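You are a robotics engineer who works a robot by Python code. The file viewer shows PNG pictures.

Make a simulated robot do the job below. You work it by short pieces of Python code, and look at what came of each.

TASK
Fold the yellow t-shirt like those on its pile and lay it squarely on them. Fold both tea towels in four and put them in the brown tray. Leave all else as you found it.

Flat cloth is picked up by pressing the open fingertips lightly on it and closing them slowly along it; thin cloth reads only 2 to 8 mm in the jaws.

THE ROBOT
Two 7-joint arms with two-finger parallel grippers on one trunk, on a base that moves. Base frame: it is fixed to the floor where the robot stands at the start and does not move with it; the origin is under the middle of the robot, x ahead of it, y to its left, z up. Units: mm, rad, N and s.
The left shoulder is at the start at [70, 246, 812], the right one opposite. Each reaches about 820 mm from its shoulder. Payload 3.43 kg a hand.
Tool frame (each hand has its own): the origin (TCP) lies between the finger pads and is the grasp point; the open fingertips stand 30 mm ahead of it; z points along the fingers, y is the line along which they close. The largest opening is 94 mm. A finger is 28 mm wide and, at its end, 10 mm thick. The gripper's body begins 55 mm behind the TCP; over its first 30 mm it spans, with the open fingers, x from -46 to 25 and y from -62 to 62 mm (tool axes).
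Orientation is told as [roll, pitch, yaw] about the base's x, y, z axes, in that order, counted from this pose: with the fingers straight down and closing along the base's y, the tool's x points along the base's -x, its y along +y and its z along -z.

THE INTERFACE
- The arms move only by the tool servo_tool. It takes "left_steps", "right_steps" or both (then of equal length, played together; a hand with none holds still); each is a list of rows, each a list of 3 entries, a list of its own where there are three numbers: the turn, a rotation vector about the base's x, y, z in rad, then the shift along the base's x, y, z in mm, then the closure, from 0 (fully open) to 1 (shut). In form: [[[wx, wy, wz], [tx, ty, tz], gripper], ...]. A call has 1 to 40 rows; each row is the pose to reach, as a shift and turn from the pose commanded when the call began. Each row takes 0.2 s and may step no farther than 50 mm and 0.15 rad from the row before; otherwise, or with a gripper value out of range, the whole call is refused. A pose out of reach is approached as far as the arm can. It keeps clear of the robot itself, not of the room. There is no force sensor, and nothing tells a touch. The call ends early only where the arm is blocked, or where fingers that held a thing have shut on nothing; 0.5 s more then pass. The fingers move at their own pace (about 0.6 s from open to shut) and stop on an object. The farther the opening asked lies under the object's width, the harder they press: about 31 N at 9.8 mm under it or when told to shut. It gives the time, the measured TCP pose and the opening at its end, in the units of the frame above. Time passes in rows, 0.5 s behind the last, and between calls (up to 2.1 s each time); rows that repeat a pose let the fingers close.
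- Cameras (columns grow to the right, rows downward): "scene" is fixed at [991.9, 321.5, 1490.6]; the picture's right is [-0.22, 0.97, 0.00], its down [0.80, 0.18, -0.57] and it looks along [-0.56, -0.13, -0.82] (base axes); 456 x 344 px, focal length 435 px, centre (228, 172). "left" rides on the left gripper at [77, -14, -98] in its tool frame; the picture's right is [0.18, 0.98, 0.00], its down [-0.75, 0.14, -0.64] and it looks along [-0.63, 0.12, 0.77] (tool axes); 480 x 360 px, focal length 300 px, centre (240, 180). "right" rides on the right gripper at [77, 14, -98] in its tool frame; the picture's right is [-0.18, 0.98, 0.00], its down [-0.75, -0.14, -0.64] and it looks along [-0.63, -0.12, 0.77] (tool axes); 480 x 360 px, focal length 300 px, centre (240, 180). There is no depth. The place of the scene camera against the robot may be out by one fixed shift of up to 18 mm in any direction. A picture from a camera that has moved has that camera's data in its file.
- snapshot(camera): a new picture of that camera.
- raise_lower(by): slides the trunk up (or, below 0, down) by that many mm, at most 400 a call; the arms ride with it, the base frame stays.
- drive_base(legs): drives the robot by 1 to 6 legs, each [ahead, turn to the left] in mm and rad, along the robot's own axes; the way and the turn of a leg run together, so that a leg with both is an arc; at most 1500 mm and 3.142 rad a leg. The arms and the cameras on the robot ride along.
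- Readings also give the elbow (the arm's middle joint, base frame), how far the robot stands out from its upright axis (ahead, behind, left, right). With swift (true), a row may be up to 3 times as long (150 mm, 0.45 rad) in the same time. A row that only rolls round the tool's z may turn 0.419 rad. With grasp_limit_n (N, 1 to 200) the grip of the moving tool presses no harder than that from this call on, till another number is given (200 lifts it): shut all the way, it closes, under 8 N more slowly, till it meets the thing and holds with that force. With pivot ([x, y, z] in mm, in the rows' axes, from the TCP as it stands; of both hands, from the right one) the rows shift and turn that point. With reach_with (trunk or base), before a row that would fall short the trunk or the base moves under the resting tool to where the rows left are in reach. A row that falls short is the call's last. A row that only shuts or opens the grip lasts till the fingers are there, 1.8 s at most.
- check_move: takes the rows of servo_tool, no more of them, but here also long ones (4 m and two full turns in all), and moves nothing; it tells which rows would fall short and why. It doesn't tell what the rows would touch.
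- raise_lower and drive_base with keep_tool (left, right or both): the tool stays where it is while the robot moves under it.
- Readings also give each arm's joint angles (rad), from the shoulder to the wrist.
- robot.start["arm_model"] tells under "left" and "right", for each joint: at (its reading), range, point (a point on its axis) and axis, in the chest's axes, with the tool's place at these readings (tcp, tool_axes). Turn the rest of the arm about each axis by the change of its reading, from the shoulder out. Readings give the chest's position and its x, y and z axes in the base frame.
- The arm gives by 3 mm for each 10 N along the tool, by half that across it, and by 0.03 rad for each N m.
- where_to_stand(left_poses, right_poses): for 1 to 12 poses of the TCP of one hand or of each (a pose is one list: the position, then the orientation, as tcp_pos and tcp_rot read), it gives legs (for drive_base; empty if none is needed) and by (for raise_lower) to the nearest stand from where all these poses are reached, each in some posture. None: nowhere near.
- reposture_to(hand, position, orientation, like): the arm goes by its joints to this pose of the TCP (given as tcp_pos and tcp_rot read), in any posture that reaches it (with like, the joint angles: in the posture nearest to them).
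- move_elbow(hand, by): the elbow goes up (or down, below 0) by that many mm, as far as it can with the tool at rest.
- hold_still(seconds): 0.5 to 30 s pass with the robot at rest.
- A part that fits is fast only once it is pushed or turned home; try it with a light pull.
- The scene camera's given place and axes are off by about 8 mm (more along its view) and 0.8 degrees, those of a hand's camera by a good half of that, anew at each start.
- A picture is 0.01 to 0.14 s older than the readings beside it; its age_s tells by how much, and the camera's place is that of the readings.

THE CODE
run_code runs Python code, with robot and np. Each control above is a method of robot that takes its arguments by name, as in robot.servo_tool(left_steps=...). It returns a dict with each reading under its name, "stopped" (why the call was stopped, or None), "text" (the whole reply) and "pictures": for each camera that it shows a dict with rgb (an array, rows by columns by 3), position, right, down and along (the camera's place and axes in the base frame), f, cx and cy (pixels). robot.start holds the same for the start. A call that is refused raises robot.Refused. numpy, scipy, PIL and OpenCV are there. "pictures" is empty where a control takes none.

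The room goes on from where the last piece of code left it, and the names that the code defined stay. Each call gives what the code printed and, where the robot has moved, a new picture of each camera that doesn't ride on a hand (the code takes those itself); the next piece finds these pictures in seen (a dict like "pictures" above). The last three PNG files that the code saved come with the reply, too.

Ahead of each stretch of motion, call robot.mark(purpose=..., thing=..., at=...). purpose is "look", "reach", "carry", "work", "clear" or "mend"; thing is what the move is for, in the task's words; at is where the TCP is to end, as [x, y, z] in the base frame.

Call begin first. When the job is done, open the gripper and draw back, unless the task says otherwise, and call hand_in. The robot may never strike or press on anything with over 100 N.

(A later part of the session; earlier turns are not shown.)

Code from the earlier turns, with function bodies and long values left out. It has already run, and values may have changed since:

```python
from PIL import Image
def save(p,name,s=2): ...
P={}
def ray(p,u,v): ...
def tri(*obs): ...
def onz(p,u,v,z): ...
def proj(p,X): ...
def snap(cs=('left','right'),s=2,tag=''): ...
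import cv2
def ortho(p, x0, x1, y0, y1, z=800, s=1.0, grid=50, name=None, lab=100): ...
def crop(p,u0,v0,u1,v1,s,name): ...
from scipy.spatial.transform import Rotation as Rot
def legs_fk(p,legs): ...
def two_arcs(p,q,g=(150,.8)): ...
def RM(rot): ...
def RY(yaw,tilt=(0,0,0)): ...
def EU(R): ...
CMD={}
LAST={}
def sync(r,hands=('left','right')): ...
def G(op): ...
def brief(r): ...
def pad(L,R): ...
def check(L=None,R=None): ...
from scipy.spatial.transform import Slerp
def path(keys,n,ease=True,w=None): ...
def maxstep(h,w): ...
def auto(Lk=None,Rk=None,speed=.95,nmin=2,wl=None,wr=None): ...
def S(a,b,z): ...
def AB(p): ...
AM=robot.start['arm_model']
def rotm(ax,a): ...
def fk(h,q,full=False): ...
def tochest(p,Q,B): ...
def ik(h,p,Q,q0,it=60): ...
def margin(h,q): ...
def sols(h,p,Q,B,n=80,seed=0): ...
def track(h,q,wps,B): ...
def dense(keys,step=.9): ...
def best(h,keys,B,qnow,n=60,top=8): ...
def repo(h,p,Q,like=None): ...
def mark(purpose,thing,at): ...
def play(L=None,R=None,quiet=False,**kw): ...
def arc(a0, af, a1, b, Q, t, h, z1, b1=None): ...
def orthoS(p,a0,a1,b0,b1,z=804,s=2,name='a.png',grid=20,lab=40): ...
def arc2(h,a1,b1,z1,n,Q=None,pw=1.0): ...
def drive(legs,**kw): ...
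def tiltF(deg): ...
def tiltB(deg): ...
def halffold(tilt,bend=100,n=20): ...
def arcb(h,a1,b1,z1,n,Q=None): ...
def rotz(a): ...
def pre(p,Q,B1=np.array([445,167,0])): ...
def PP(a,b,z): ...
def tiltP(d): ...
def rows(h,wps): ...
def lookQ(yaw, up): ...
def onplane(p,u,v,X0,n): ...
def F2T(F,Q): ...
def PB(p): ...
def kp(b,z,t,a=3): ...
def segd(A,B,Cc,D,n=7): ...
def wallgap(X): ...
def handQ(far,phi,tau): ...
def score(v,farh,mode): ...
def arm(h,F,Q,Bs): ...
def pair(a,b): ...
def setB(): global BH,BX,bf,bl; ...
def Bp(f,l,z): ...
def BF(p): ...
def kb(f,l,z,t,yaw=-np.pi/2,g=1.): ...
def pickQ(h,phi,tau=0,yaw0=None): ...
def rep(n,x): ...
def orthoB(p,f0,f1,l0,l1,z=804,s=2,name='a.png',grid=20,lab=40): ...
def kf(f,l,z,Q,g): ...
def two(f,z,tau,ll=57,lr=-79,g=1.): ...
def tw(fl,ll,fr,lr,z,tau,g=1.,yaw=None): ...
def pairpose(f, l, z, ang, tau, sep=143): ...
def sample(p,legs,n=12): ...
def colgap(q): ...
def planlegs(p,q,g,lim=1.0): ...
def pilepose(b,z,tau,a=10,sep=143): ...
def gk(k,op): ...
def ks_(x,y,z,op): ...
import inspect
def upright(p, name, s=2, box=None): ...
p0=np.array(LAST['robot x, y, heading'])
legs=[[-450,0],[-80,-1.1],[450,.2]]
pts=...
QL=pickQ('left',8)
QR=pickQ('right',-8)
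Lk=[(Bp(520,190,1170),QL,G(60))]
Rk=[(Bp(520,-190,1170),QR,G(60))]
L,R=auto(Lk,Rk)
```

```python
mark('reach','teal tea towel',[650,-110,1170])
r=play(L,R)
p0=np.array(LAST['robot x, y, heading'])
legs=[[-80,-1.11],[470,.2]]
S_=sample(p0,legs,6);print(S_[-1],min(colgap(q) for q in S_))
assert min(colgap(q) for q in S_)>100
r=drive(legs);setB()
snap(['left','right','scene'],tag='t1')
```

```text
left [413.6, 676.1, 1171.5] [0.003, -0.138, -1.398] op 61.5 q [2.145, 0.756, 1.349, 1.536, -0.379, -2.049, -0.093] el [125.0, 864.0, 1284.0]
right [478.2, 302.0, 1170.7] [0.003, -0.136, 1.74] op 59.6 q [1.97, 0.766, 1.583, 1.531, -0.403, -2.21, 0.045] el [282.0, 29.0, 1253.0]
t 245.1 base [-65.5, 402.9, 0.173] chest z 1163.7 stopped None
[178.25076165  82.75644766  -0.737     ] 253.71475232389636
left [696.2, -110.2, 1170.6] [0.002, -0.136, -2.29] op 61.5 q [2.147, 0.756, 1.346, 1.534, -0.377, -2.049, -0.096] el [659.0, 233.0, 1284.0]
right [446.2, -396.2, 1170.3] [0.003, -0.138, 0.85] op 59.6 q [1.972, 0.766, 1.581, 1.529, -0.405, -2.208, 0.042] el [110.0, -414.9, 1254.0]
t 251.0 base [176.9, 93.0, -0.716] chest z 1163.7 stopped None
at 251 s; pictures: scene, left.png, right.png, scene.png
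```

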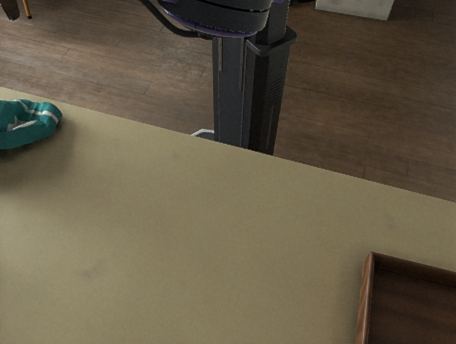

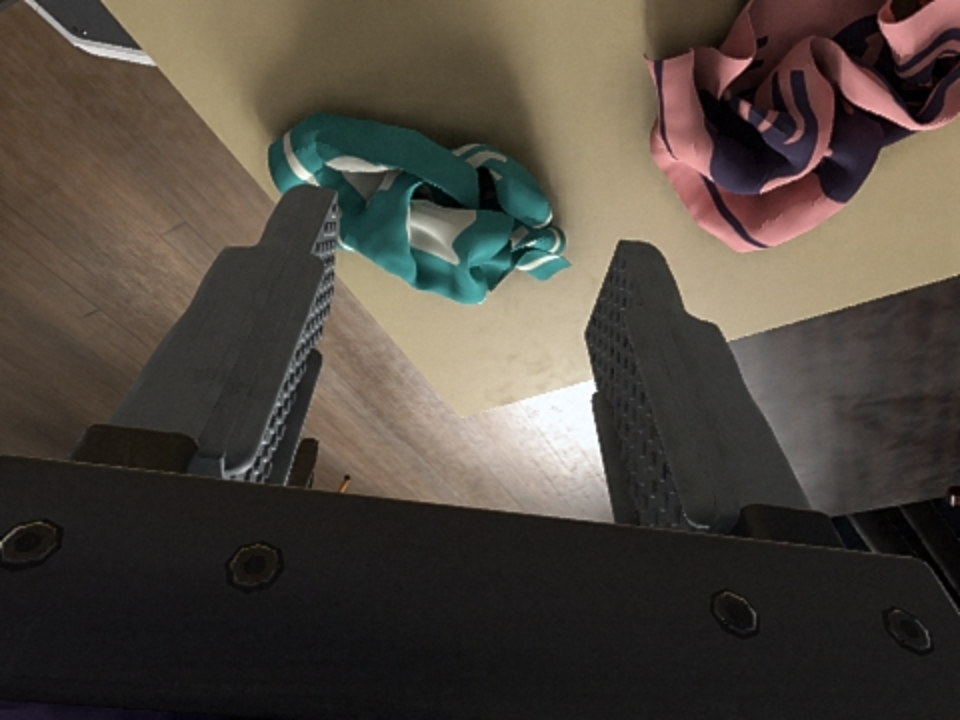

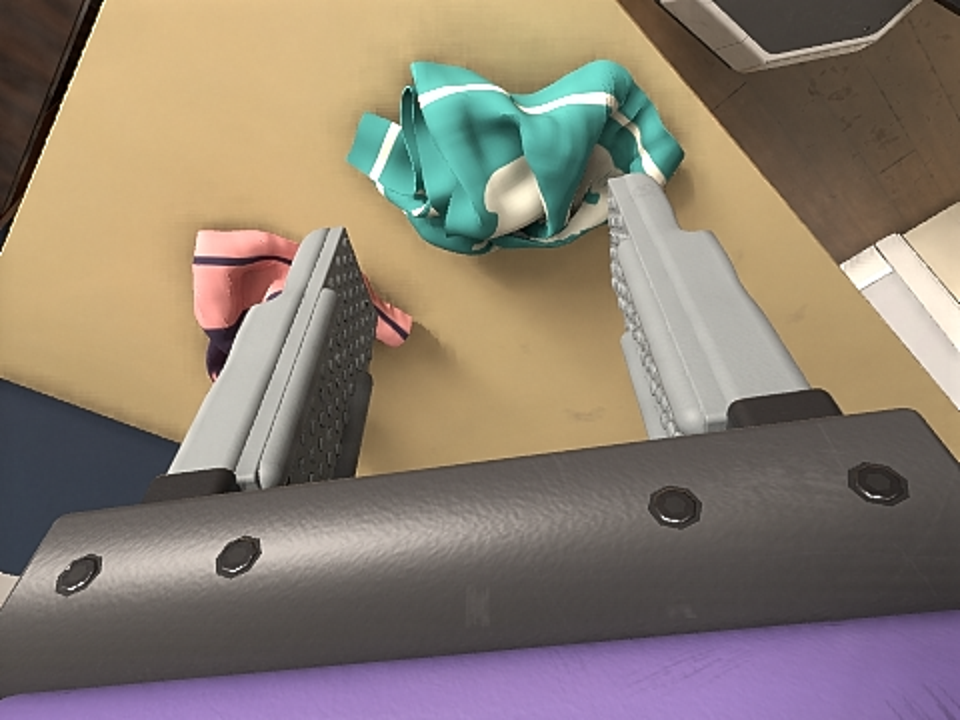

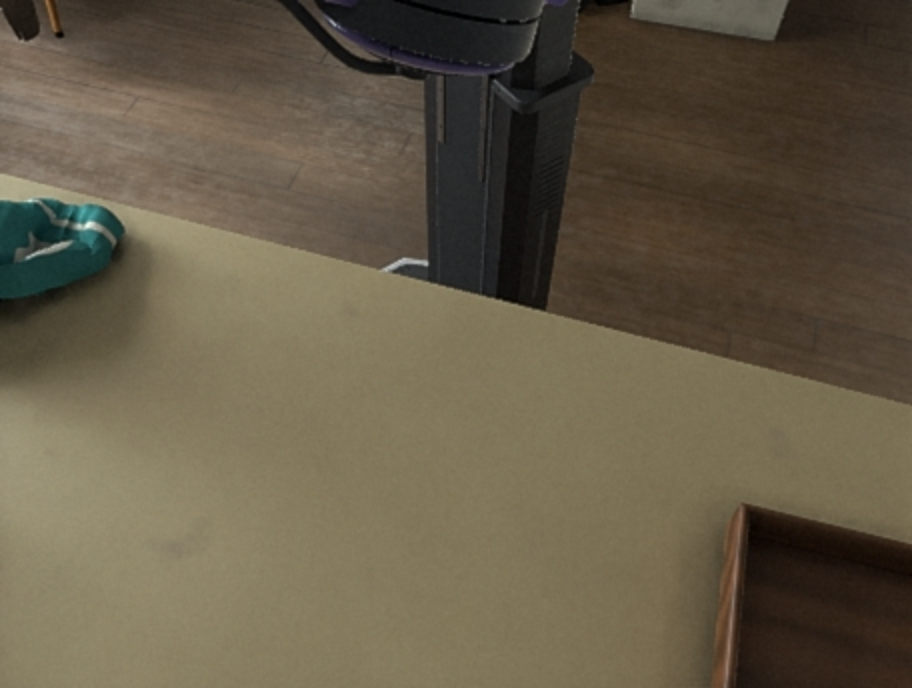

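```python
def zoom(p,u0,v0,u1,v1,s,name,gam=1.0,grid=10):
    a=p['rgb'][v0:v1,u0:u1].astype(float)/255
    a=(a**gam*255).astype('u1')
    im=np.array(Image.fromarray(a).resize(((u1-u0)*s,(v1-v0)*s),Image.LANCZOS))
    if grid:
        for u in range(int(np.ceil(u0/grid)*grid),u1,grid):
            cv2.line(im,((u-u0)*s,0),((u-u0)*s,6),(255,255,0),1)
            if u%(2*grid)==0: cv2.putText(im,str(u),((u-u0)*s-12,18),0,.42,(255,255,0),1,cv2.LINE_AA)
        for v in range(int(np.ceil(v0/grid)*grid),v1,grid):
            cv2.line(im,(0,(v-v0)*s),(6,(v-v0)*s),(255,255,0),1)
            if v%(2*grid)==0: cv2.putText(im,str(v),(8,(v-v0)*s+4),0,.42,(255,255,0),1,cv2.LINE_AA)
    Image.fromarray(im).save(name)
zoom(P['leftt1'],120,40,300,165,6,'a.png',.7)
zoom(P['rightt1'],165,20,350,140,6,'b.png')
a=ortho(P['leftt1'],400,800,-480,-80,825,1.5);b=ortho(P['rightt1'],400,800,-480,-80,825,1.5)
Image.fromarray(np.hstack([a,b])).save('c.png')
```

```text
at 251 s; pictures: a.png, b.png, c.png
```

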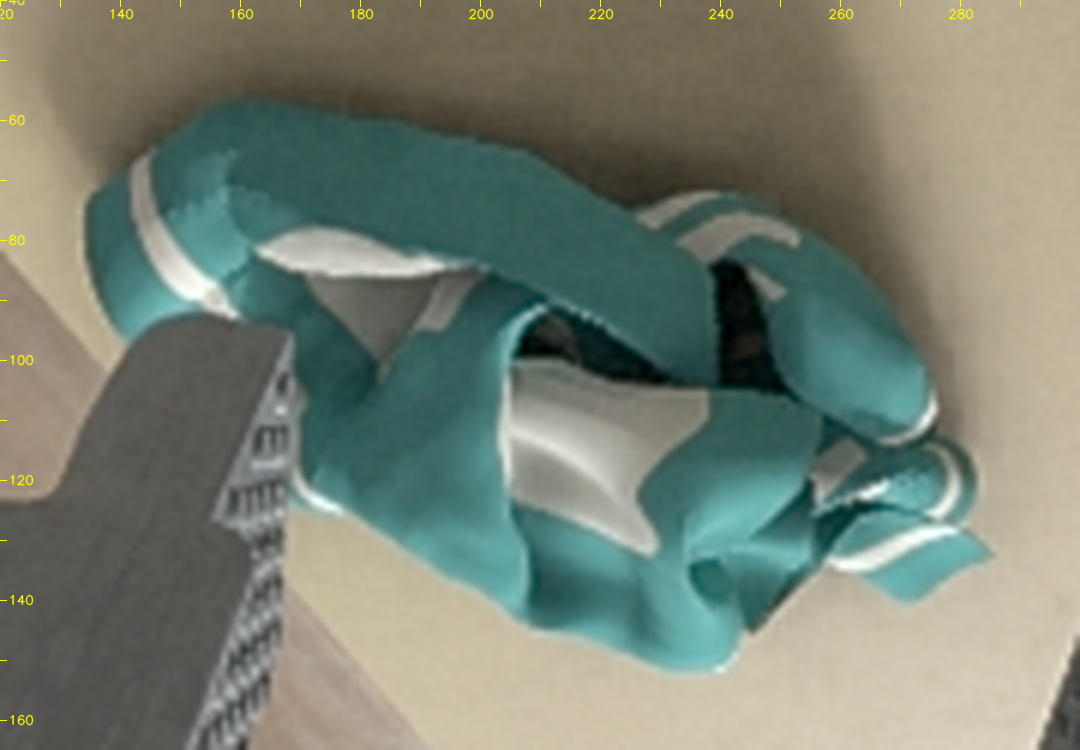

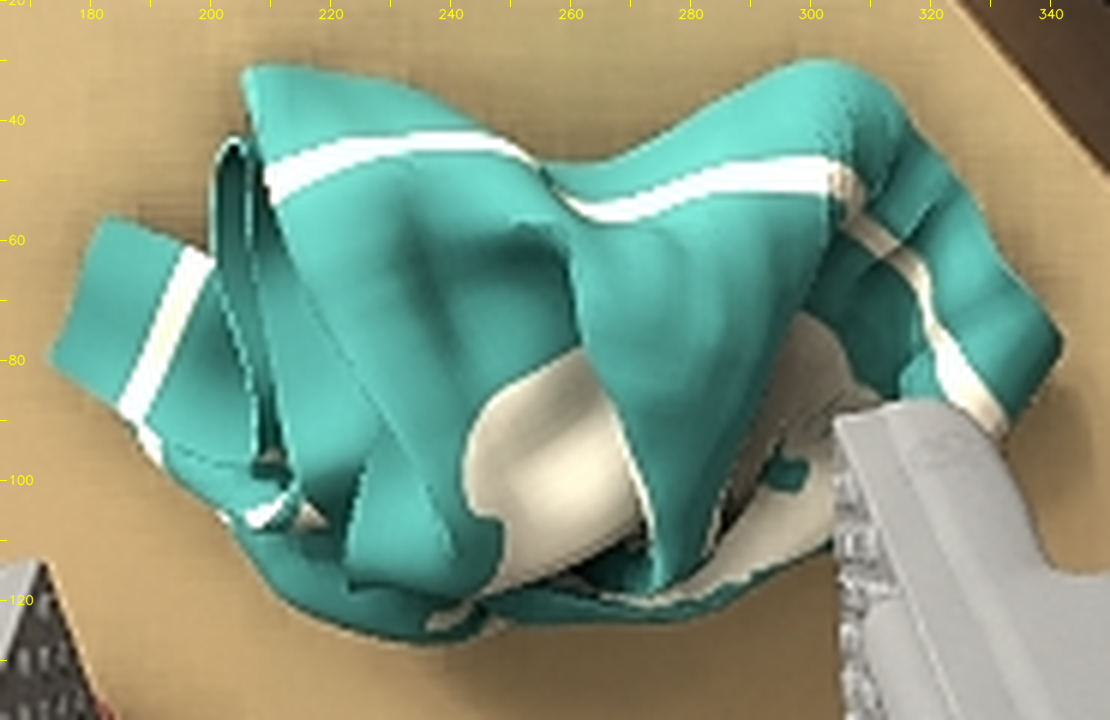

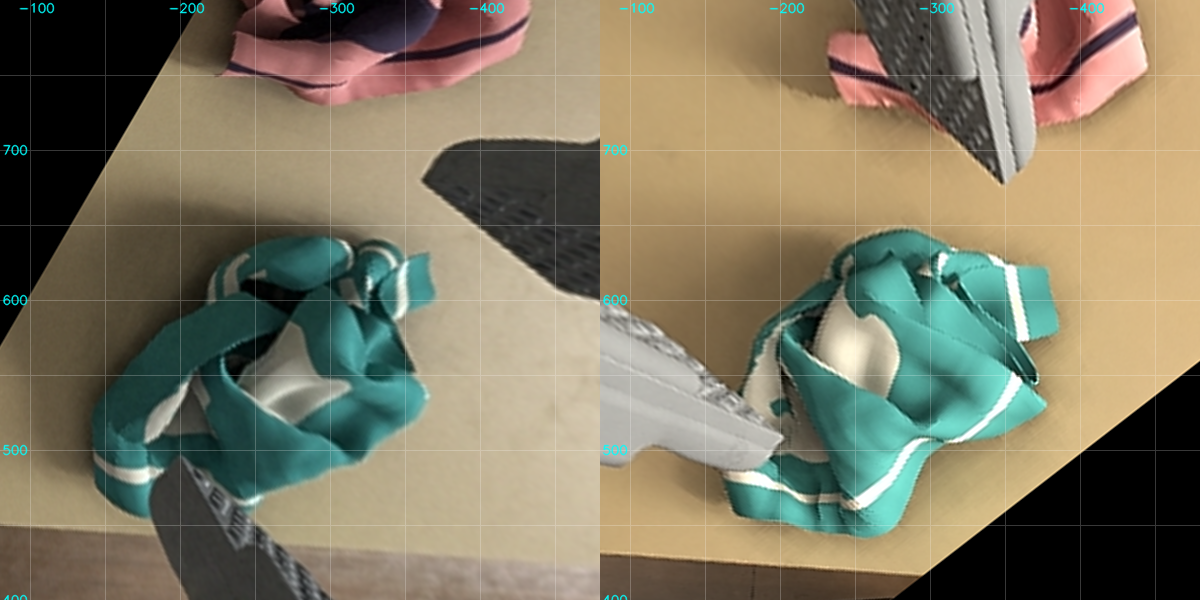

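```python
l=P['leftt1'];r_=P['rightt1']
print('B1',tri((l,285,132),(r_,173.5,79.5)))
print('B2',tri((l,271,140.5),(r_,182,56)))
print('Bs1',tri((l,279,128),(r_,186.5,89)))
print('Bs2',tri((l,258.5,134),(r_,198.5,62)))
print('loop',tri((l,245,145),(r_,204,43)))
print('A',tri((l,239,151.5),(r_,206,32)),tri((l,243,146),(r_,206,32)))
print('C',tri((l,135,73),(r_,342,77)),tri((l,140,95),(r_,342,77)),tri((l,134,82),(r_,342,77)))
print('top',tri((l,210,91),(r_,275,118)),tri((l,238,106),(r_,248,118)))
print('motif',tri((l,229,132),(r_,245,90)),tri((l,226,123),(r_,243,104)))
zoom(P['scene'+'t1'],0,85,80,160,10,'a.png',.7)
zoom(P['right2'],0,0,90,125,8,'b.png',.8)
zoom(P['left33'],135,60,200,140,10,'c.png',.6)
```

```text
B1 (array([ 627.5, -375.2,  810.6]), [0.5, 0.5])
B2 (array([ 591.5, -384.3,  803.3]), [2.1, 2.1])
Bs1 (array([ 624.3, -352.9,  821.1]), [0.2, 0.2])
Bs2 (array([ 580.7, -358.2,  806.1]), [0.6, 0.6])
loop (array([ 547.8, -367.2,  810.9]), [2.3, 2.3])
A (array([ 531.1, -373.7,  814.8]), [3.0, 3.0]) (array([ 537.7, -373. ,  801.8]), [0.5, 0.5])
C (array([ 461.1, -151.8,  796.9]), [1.5, 1.5]) (array([ 457. , -174.5,  828.1]), [1.1, 1.1]) (array([ 457.7, -159.7,  810.5]), [2.8, 2.8])
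top (array([ 568.5, -216.3,  847.1]), [1.8, 1.8]) (array([ 593.4, -256.1,  853.5]), [3.3, 3.3])
motif (array([ 555.2, -292.2,  855.4]), [2.3, 2.3]) (array([ 568.1, -276.6,  859.7]), [5.1, 5.1])
at 251 s; pictures: a.png, b.png, c.png
```

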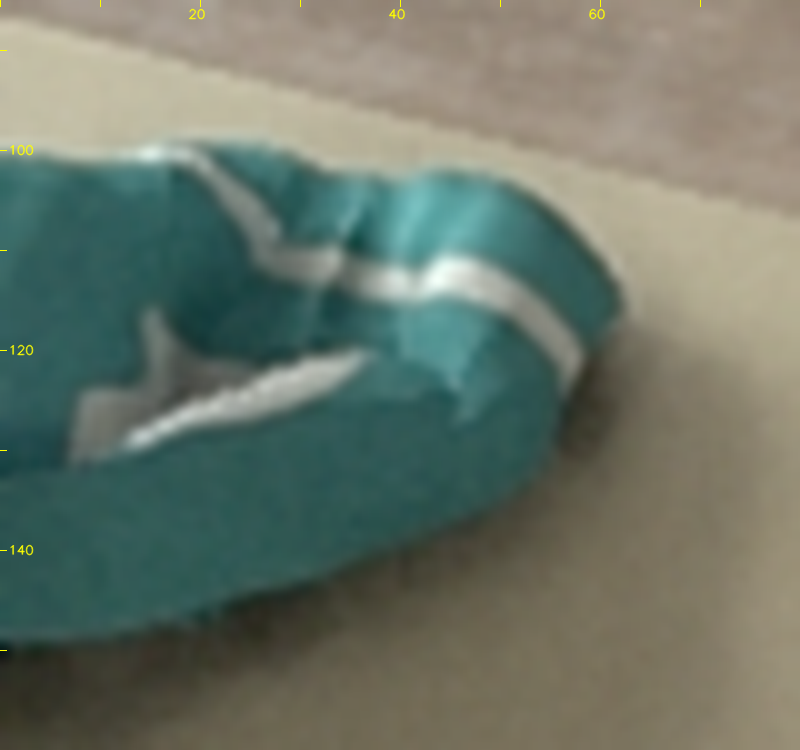

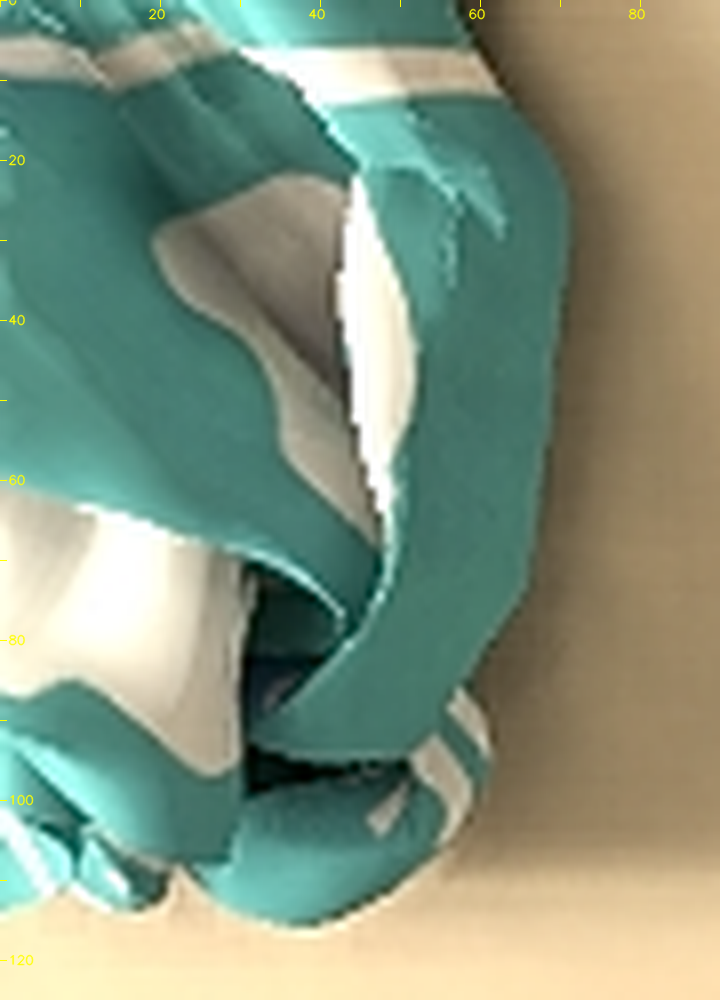

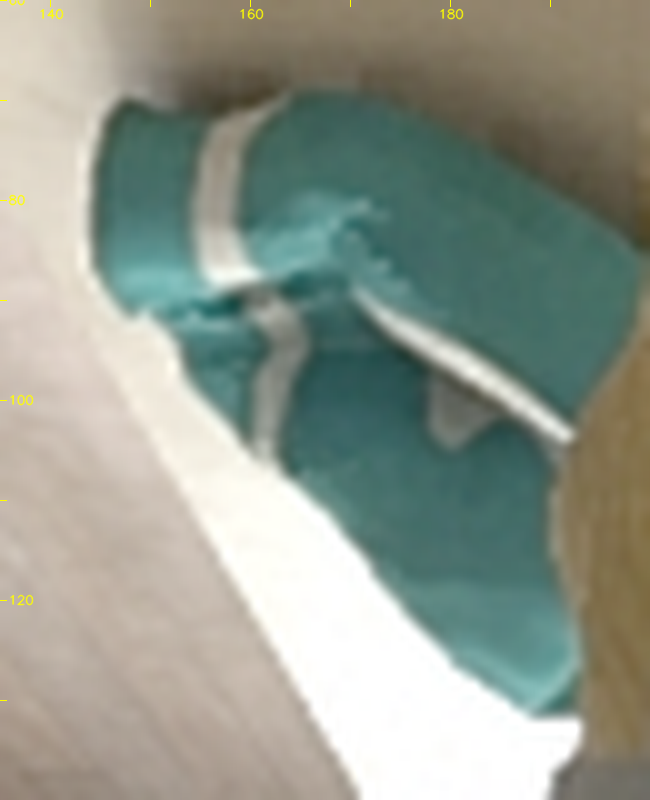

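```python
QA=pickQ('right',0,0,np.radians(35));QC=pickQ('left',0,0,np.radians(-10))
Lk=[(np.array([468,-160,935.]),QC,G(50))];Rk=[(np.array([530,-365,935.]),QA,G(50))]
L,R=auto(Lk,Rk);print(len(L));c=check(L,R)
dm=min(np.linalg.norm(a[0]-b[0]) for a,b in zip(L,R));print(dm)
if 'short' not in c['text']:
    mark('reach','teal tea towel',[530,-365,935]);r=play(L,R);snap(['left','right'],tag='t2')
```

```text
12
every row is in reach
214.17049283222934
left [467.4, -159.5, 935.0] [0.002, 0.0, -1.744] op 49.6 q [1.957, 0.302, 1.119, 1.963, -0.955, -1.344, 0.88] el [636.0, 98.0, 1259.0]
right [529.6, -364.3, 935.1] [0.0, 0.004, 2.185] op 50.6 q [1.332, 0.487, 1.794, 1.422, -1.127, -2.018, -1.328] el [195.0, -397.0, 1107.0]
t 253.9 base [176.8, 93.0, -0.716] chest z 1163.9 stopped None
at 254 s; pictures: scene, left.png, right.png
```

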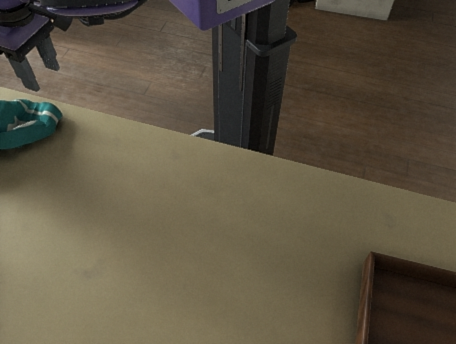

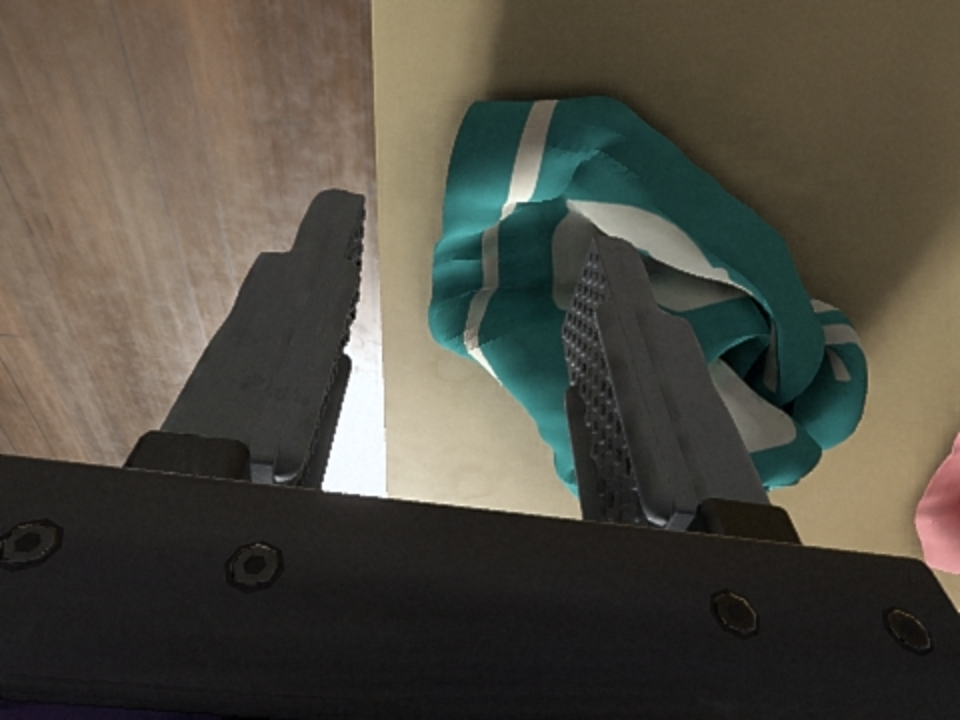

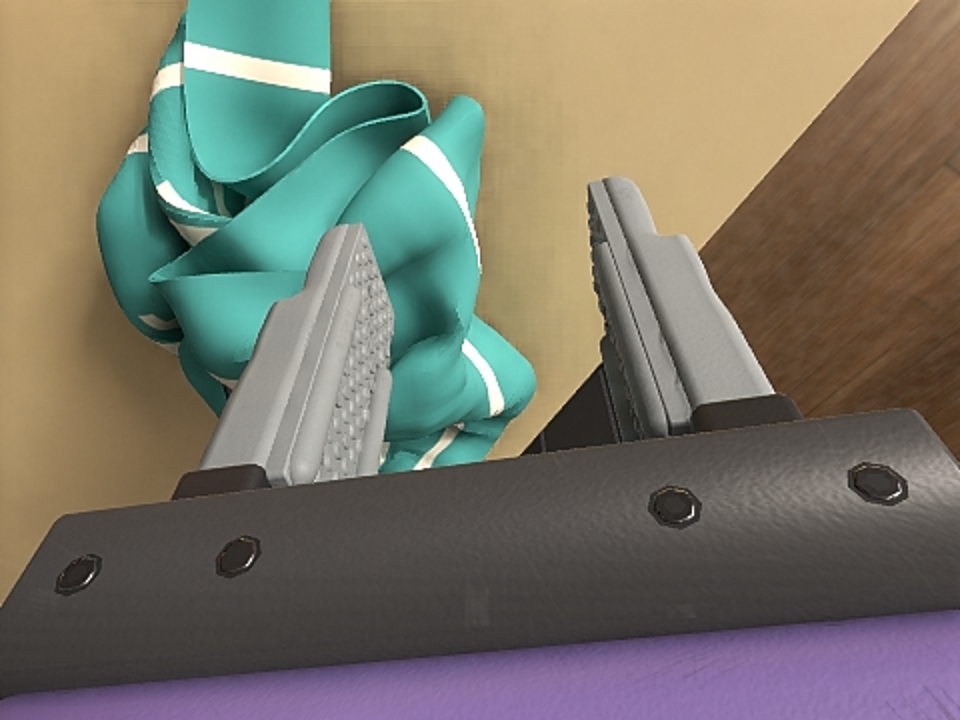

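```python
zoom(P['leftt2'],200,35,440,255,4,'a.png',.65)
zoom(P['rightt2'],40,0,280,200,5,'b.png',1.0)
print(onz(P['leftt2'],236,51,803),onz(P['leftt2'],272,50,803),onz(P['leftt2'],300,48,803))
print(onz(P['rightt2'],234,48,803),onz(P['rightt2'],165,0,803),onz(P['rightt2'],165,40,803),onz(P['rightt2'],93,25,820))
```

```text
[ 464.87416507 -149.57069821  803.        ] [ 491.27371602 -148.54668064  803.        ] [ 511.6128098  -146.90132689  803.        ]
[ 538.47502671 -373.42736397  803.        ] [ 592.49181785 -382.16682533  803.        ] [ 585.75671038 -357.83382032  803.        ] [ 628.73527382 -353.10158001  820.        ]
at 254 s; pictures: a.png, b.png
```

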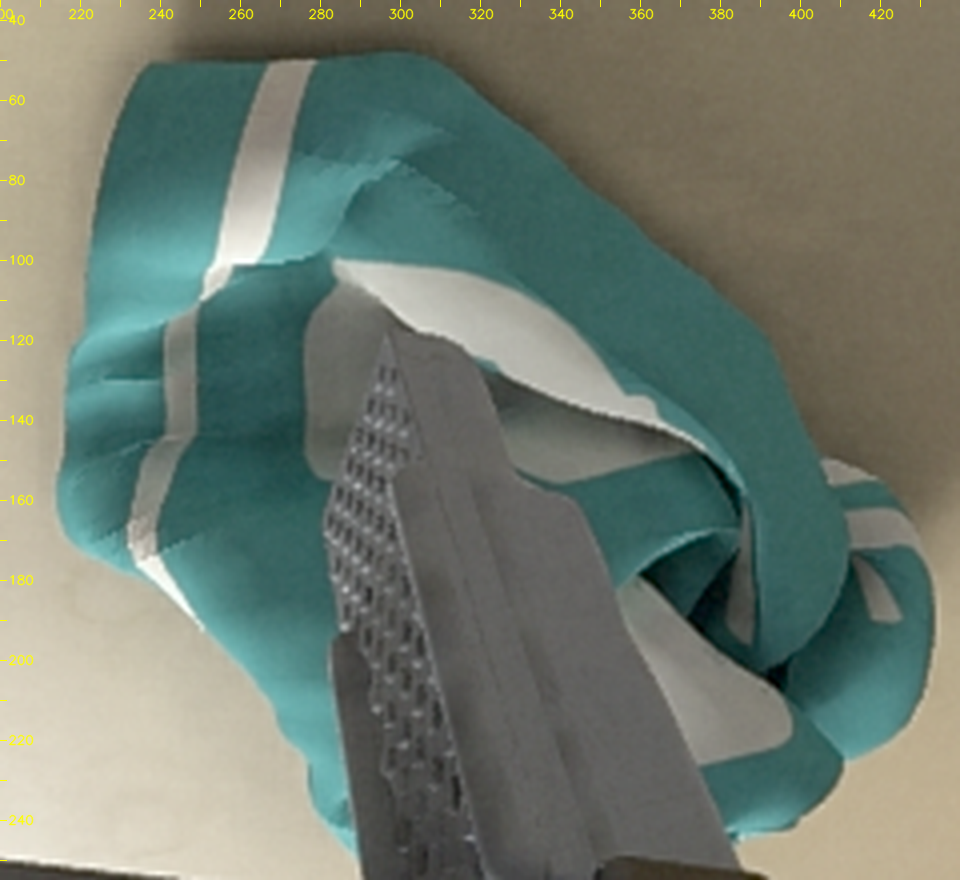

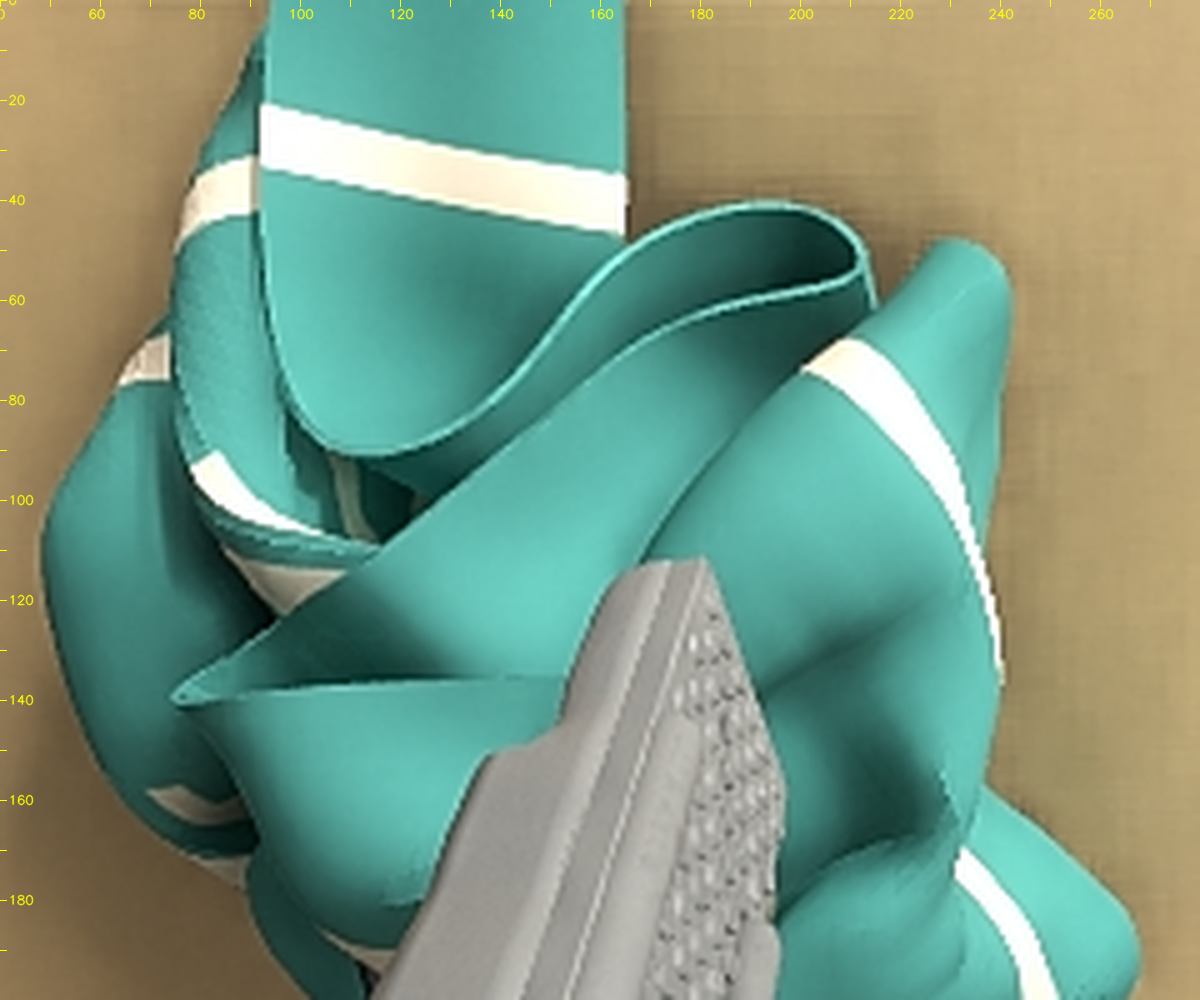

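```python
r1=P['rightt1'];r2=P['rightt2'];l1=P['leftt1'];l2=P['leftt2']
for uv in [(206,32),(215,31),(230,33),(245,38),(257,47),(270,46),(285,37),(300,30),(313,36),(322,48),(331,63),(342,77)]:
    print(uv,onz(r1,*uv,804).round(),onz(r1,*uv,820).round())
print('stripe A',tri((r1,210,51),(r2,206,71)))
print('stripe C top',tri((l2,258,100),(l1,157,91)),tri((l2,237,174),(r1,305,50)),tri((l2,237,174),(r2,250,206)))
print('edge',tri((l2,214,160),(r1,305,31)),tri((l2,217,125),(r1,323,49)),tri((l2,222,100),(r1,333,65)),tri((l2,225,80),(r1,342,77)))
a=ortho(l2,400,620,-420,-120,810,2.5,grid=20,lab=40);b=ortho(r2,400,620,-420,-120,810,2.5,grid=20,lab=40);c=ortho(r1,400,620,-420,-120,806,2.5,grid=20,lab=40)
Image.fromarray(np.hstack([a,b])).save('a.png');Image.fromarray(c).save('b.png')
```

```text
(206, 32) [ 537. -374.  804.] [ 532. -377.  820.]
(215, 31) [ 528. -364.  804.] [ 523. -367.  820.]
(230, 33) [ 517. -345.  804.] [ 512. -349.  820.]
(245, 38) [ 509. -324.  804.] [ 505. -328.  820.]
(257, 47) [ 509. -301.  804.] [ 504. -306.  820.]
(270, 46) [ 496. -286.  804.] [ 491. -292.  820.]
(285, 37) [ 472. -278.  804.] [ 469. -284.  820.]
(300, 30) [ 452. -267.  804.] [ 449. -274.  820.]
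(313, 36) [ 446. -246.  804.] [ 443. -253.  820.]
(322, 48) [ 449. -221.  804.] [ 447. -230.  820.]
(331, 63) [ 456. -191.  804.] [ 454. -201.  820.]
(342, 77) [ 461. -158.  804.] [ 458. -168.  820.]
stripe A (array([ 551.6, -355.8,  818.2]), [0.9, 0.9])
stripe C top (array([ 481.7, -184.5,  816.7]), [2.8, 2.8]) (array([ 465. , -248.9,  823.2]), [1.4, 1.4]) (array([ 466.3, -249.8,  822.5]), [0.0, 0.0])
edge (array([ 446.7, -255.8,  794.6]), [3.2, 3.2]) (array([ 449.4, -215. ,  797. ]), [1.3, 1.3]) (array([ 455. , -187.1,  805.9]), [1.3, 1.3]) (array([ 457.7, -166.1,  816.9]), [0.7, 0.7])
at 254 s; pictures: a.png, b.png
```

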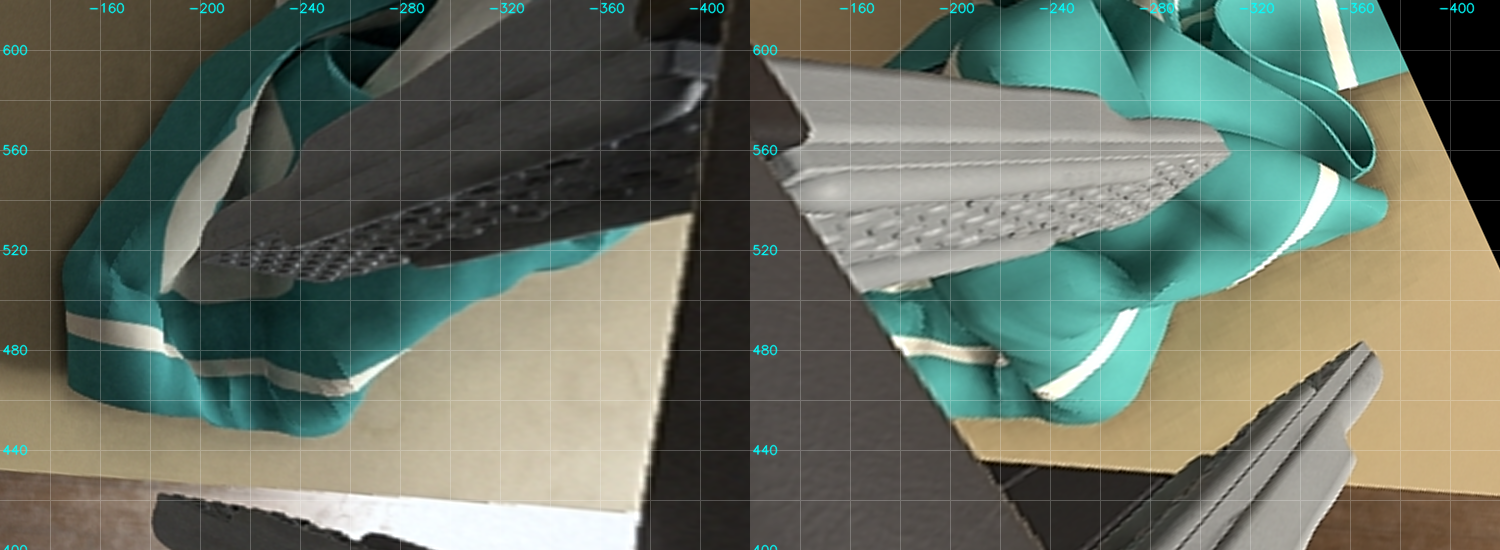

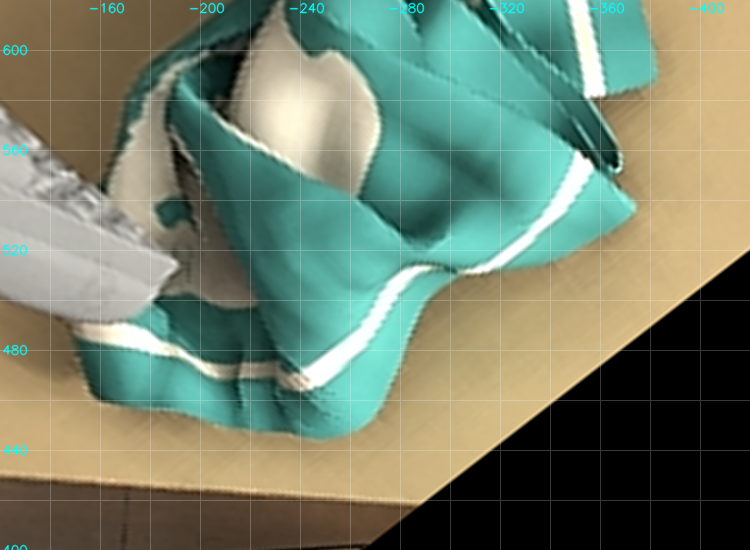

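```python
def pinch_wps(h,E,psi,op=40,out=7,zF=800.5,shift=None,Q=None,up=0):
    # E edge point (x,y); psi heading of the inward normal; returns (approach key, closing rows)
    n=np.array([np.cos(psi),np.sin(psi),0]);E=np.array([E[0],E[1],0.])
    if Q is None: Q=pickQ(h,0,0,psi)
    F0=E+n*(op/2-out)+[0,0,zF]
    if shift is None: shift=op/2-7
    ops=[op*.85,op*.7,op*.55,op*.37,op*.2,0,0]
    W=[(F2T(F0,Q),Q,G(op))]+[(F2T(F0+n*shift*(1-o/op),Q),Q,G(o)) for o in ops]
    return W
WL=pinch_wps('left',(458,-171),np.radians(-10),38);WR=pinch_wps('right',(523,-355),np.radians(33),34,out=7,shift=6)
def above(w,dz): return (w[0]+[0,0,dz],w[1],w[2])
L,R=auto([above(WL[0],55),WL[0]],[above(WR[0],55),WR[0]],speed=.55)
L+=WL;R+=WR
print(len(L));c=check(L,R)
if 'short' not in c['text']:
    mark('reach','teal tea towel',WR[-1][0]);r=play(L,R)
    snap(['left','right'],tag='t3')
```

```text
13
every row is in reach
left [480.0, -174.1, 831.9] [0.005, -0.002, -1.745] op 2.1 q [1.738, 0.211, 1.002, 1.796, -1.19, -1.196, 0.824] el [634.0, 68.0, 1196.0]
right [535.3, -345.9, 834.5] [-0.002, 0.003, 2.147] op 2.5 q [1.162, 0.414, 1.758, 1.332, -1.372, -1.806, -1.405] el [203.0, -377.0, 1059.0]
t 256.7 base [176.8, 93.1, -0.716] chest z 1163.3 stopped None
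at 257 s; pictures: scene, left.png, right.png
```

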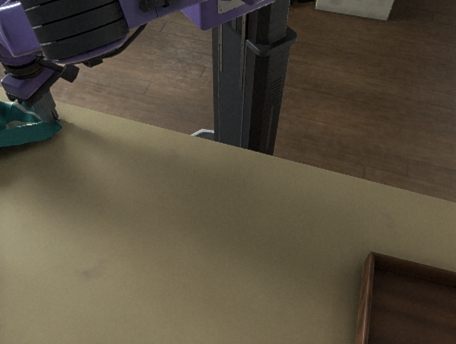

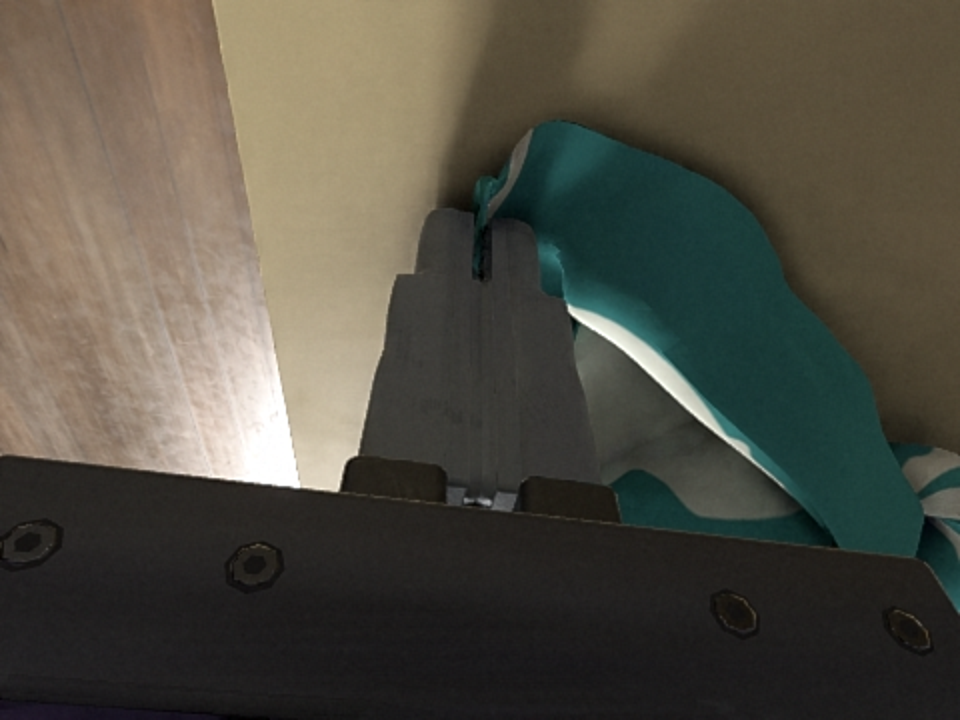

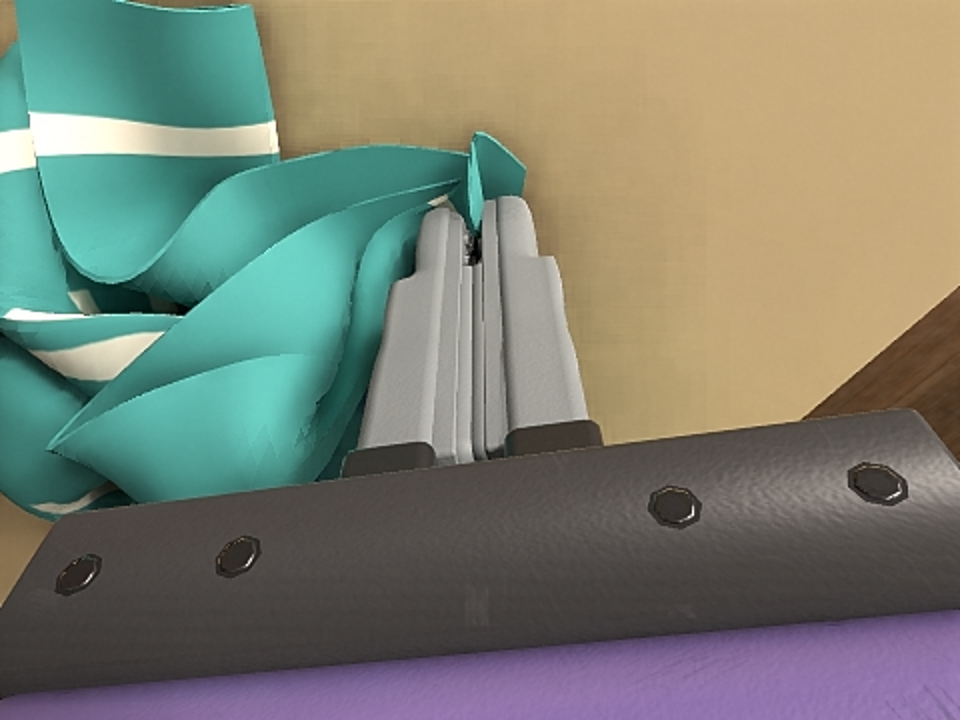

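```python
QL=pickQ('left',0);QR=pickQ('right',0)
pl,Ql,_=CMD['left'];pr,Qr,_=CMD['right']
def slerp(A,B,t): return Slerp([0,1],Rot.from_matrix([A,B]))([t]).as_matrix()[0]
Lk=[(pl+[3,5,60],slerp(Ql,QL,.1),1.),(Bp(450,120,1080),QL,1.)]
Rk=[(pr+[0,-3,60],slerp(Qr,QR,.1),1.),(Bp(480,-85,1080),QR,1.)]
L,R=auto(Lk,Rk,speed=.9,wl=[1,3],wr=[1,3]);print(len(L),[round(np.linalg.norm(a[0]-b[0])) for a,b in zip(L,R)]);c=check(L,R)
if 'short' not in c['text']:
    mark('work','teal tea towel',Rk[-1][0]);r=play(L,R)
    snap(['left','right','scene'],tag='t4')
```

```text
15 [181, 183, 184, 186, 187, 187, 186, 184, 183, 182, 184, 188, 194, 200, 207]
every row is in reach
left [596.4, -115.4, 1080.5] [0.002, -0.005, -2.288] op 2.1 q [2.121, 0.696, 1.269, 1.897, -0.59, -1.812, 0.12] el [660.0, 215.0, 1281.0]
right [483.9, -289.3, 1081.1] [-0.002, 0.003, 0.85] op 2.5 q [1.827, 0.571, 1.573, 1.721, -0.641, -2.066, 0.291] el [172.0, -405.0, 1229.0]
t 260.2 base [176.8, 93.0, -0.716] chest z 1162.9 stopped None
at 261 s; pictures: scene, left.png, right.png, scene.png
```

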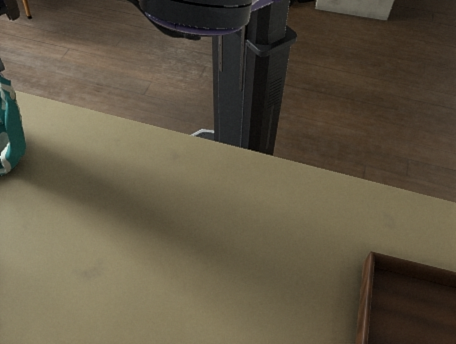

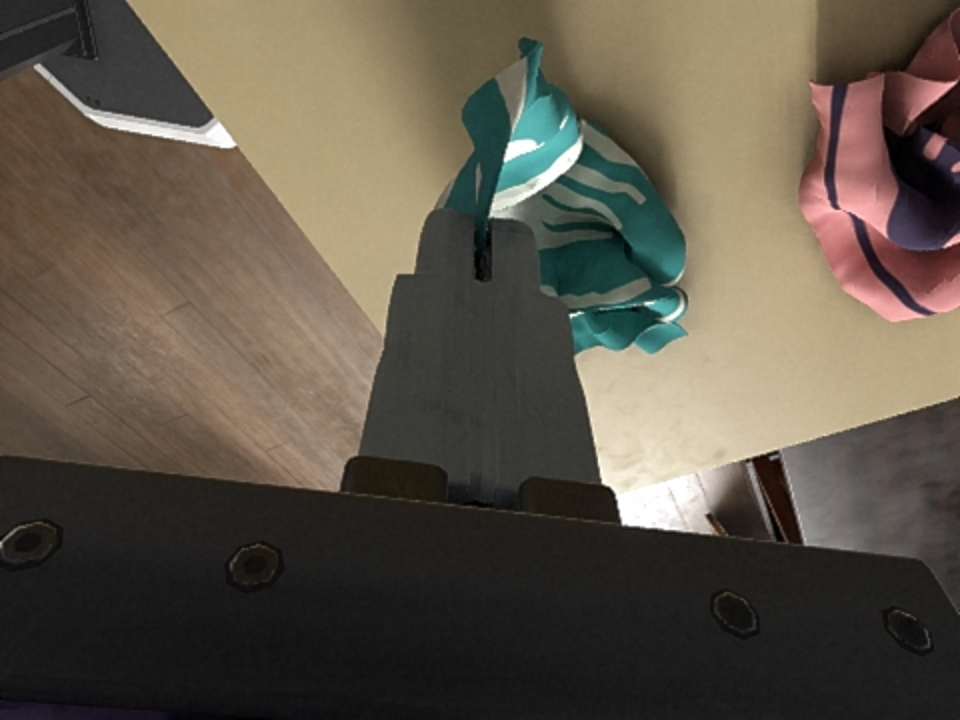

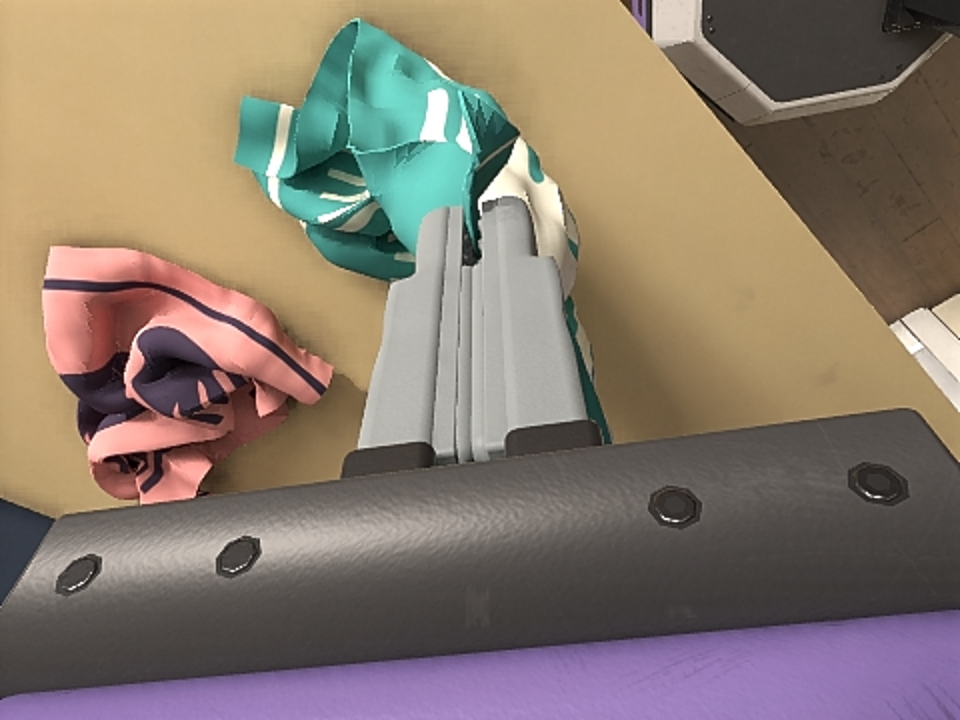

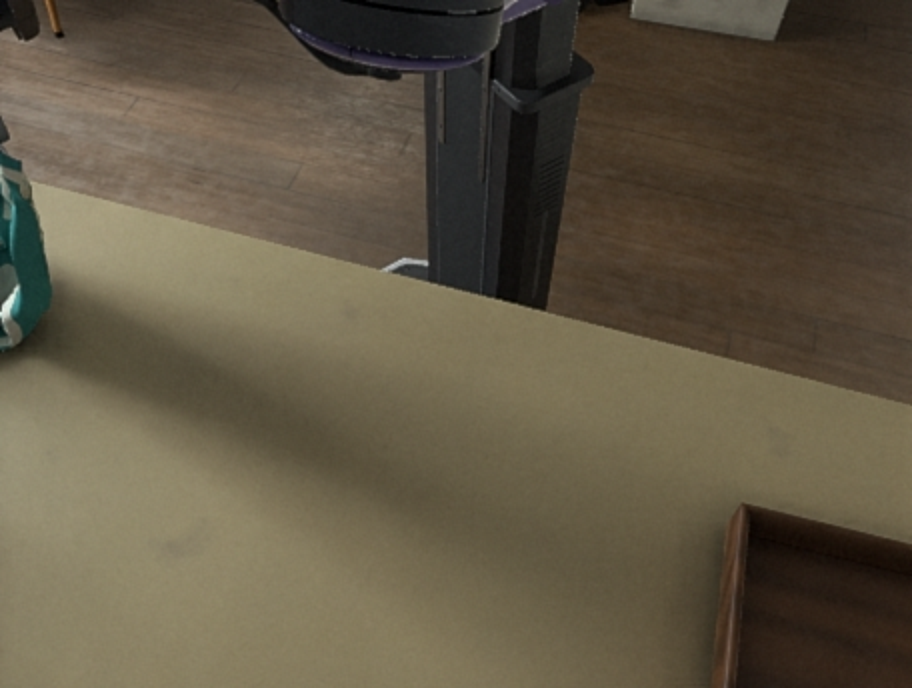

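```python
mark('work','teal tea towel',[690,-75,1330])
r=robot.raise_lower(by=92);sync(r);setB();brief(r)
QL=pickQ('left',0,15);QR=pickQ('right',0,15)
Lk=[(Bp(470,125,1340),QL,1.)];Rk=[(Bp(470,-95,1340),QR,1.)]
L,R=auto(Lk,Rk,speed=.9);print(len(L));c=check(L,R)
if 'short' not in c['text']:
    r=play(L,R)
    snap(['left','right','scene'],tag='t5')
```

```text
left [597.4, -116.0, 1171.9] [0.002, -0.003, -2.288] op 2.1 q [2.119, 0.696, 1.265, 1.895, -0.592, -1.81, 0.119] el [660.0, 215.0, 1373.0]
right [484.9, -290.2, 1171.8] [0.0, 0.003, 0.852] op 2.5 q [1.815, 0.571, 1.583, 1.719, -0.644, -2.075, 0.295] el [173.0, -406.0, 1319.0]
t 263.2 base [176.8, 93.0, -0.716] chest z 1255.4 stopped None
5
every row is in reach
left [614.9, -125.1, 1340.9] [0.26, 0.004, -2.29] op 2.1 q [2.396, 0.637, 1.365, 1.693, -0.428, -2.039, 0.14] el [623.0, 227.0, 1435.0]
right [470.5, -290.7, 1340.8] [-0.258, -0.009, 0.848] op 2.5 q [2.159, 0.567, 1.651, 1.651, -0.456, -2.25, 0.374] el [145.0, -381.0, 1401.0]
t 265.3 base [176.8, 93.0, -0.716] chest z 1254.9 stopped None
at 267 s; pictures: scene, left.png, right.png, scene.png
```

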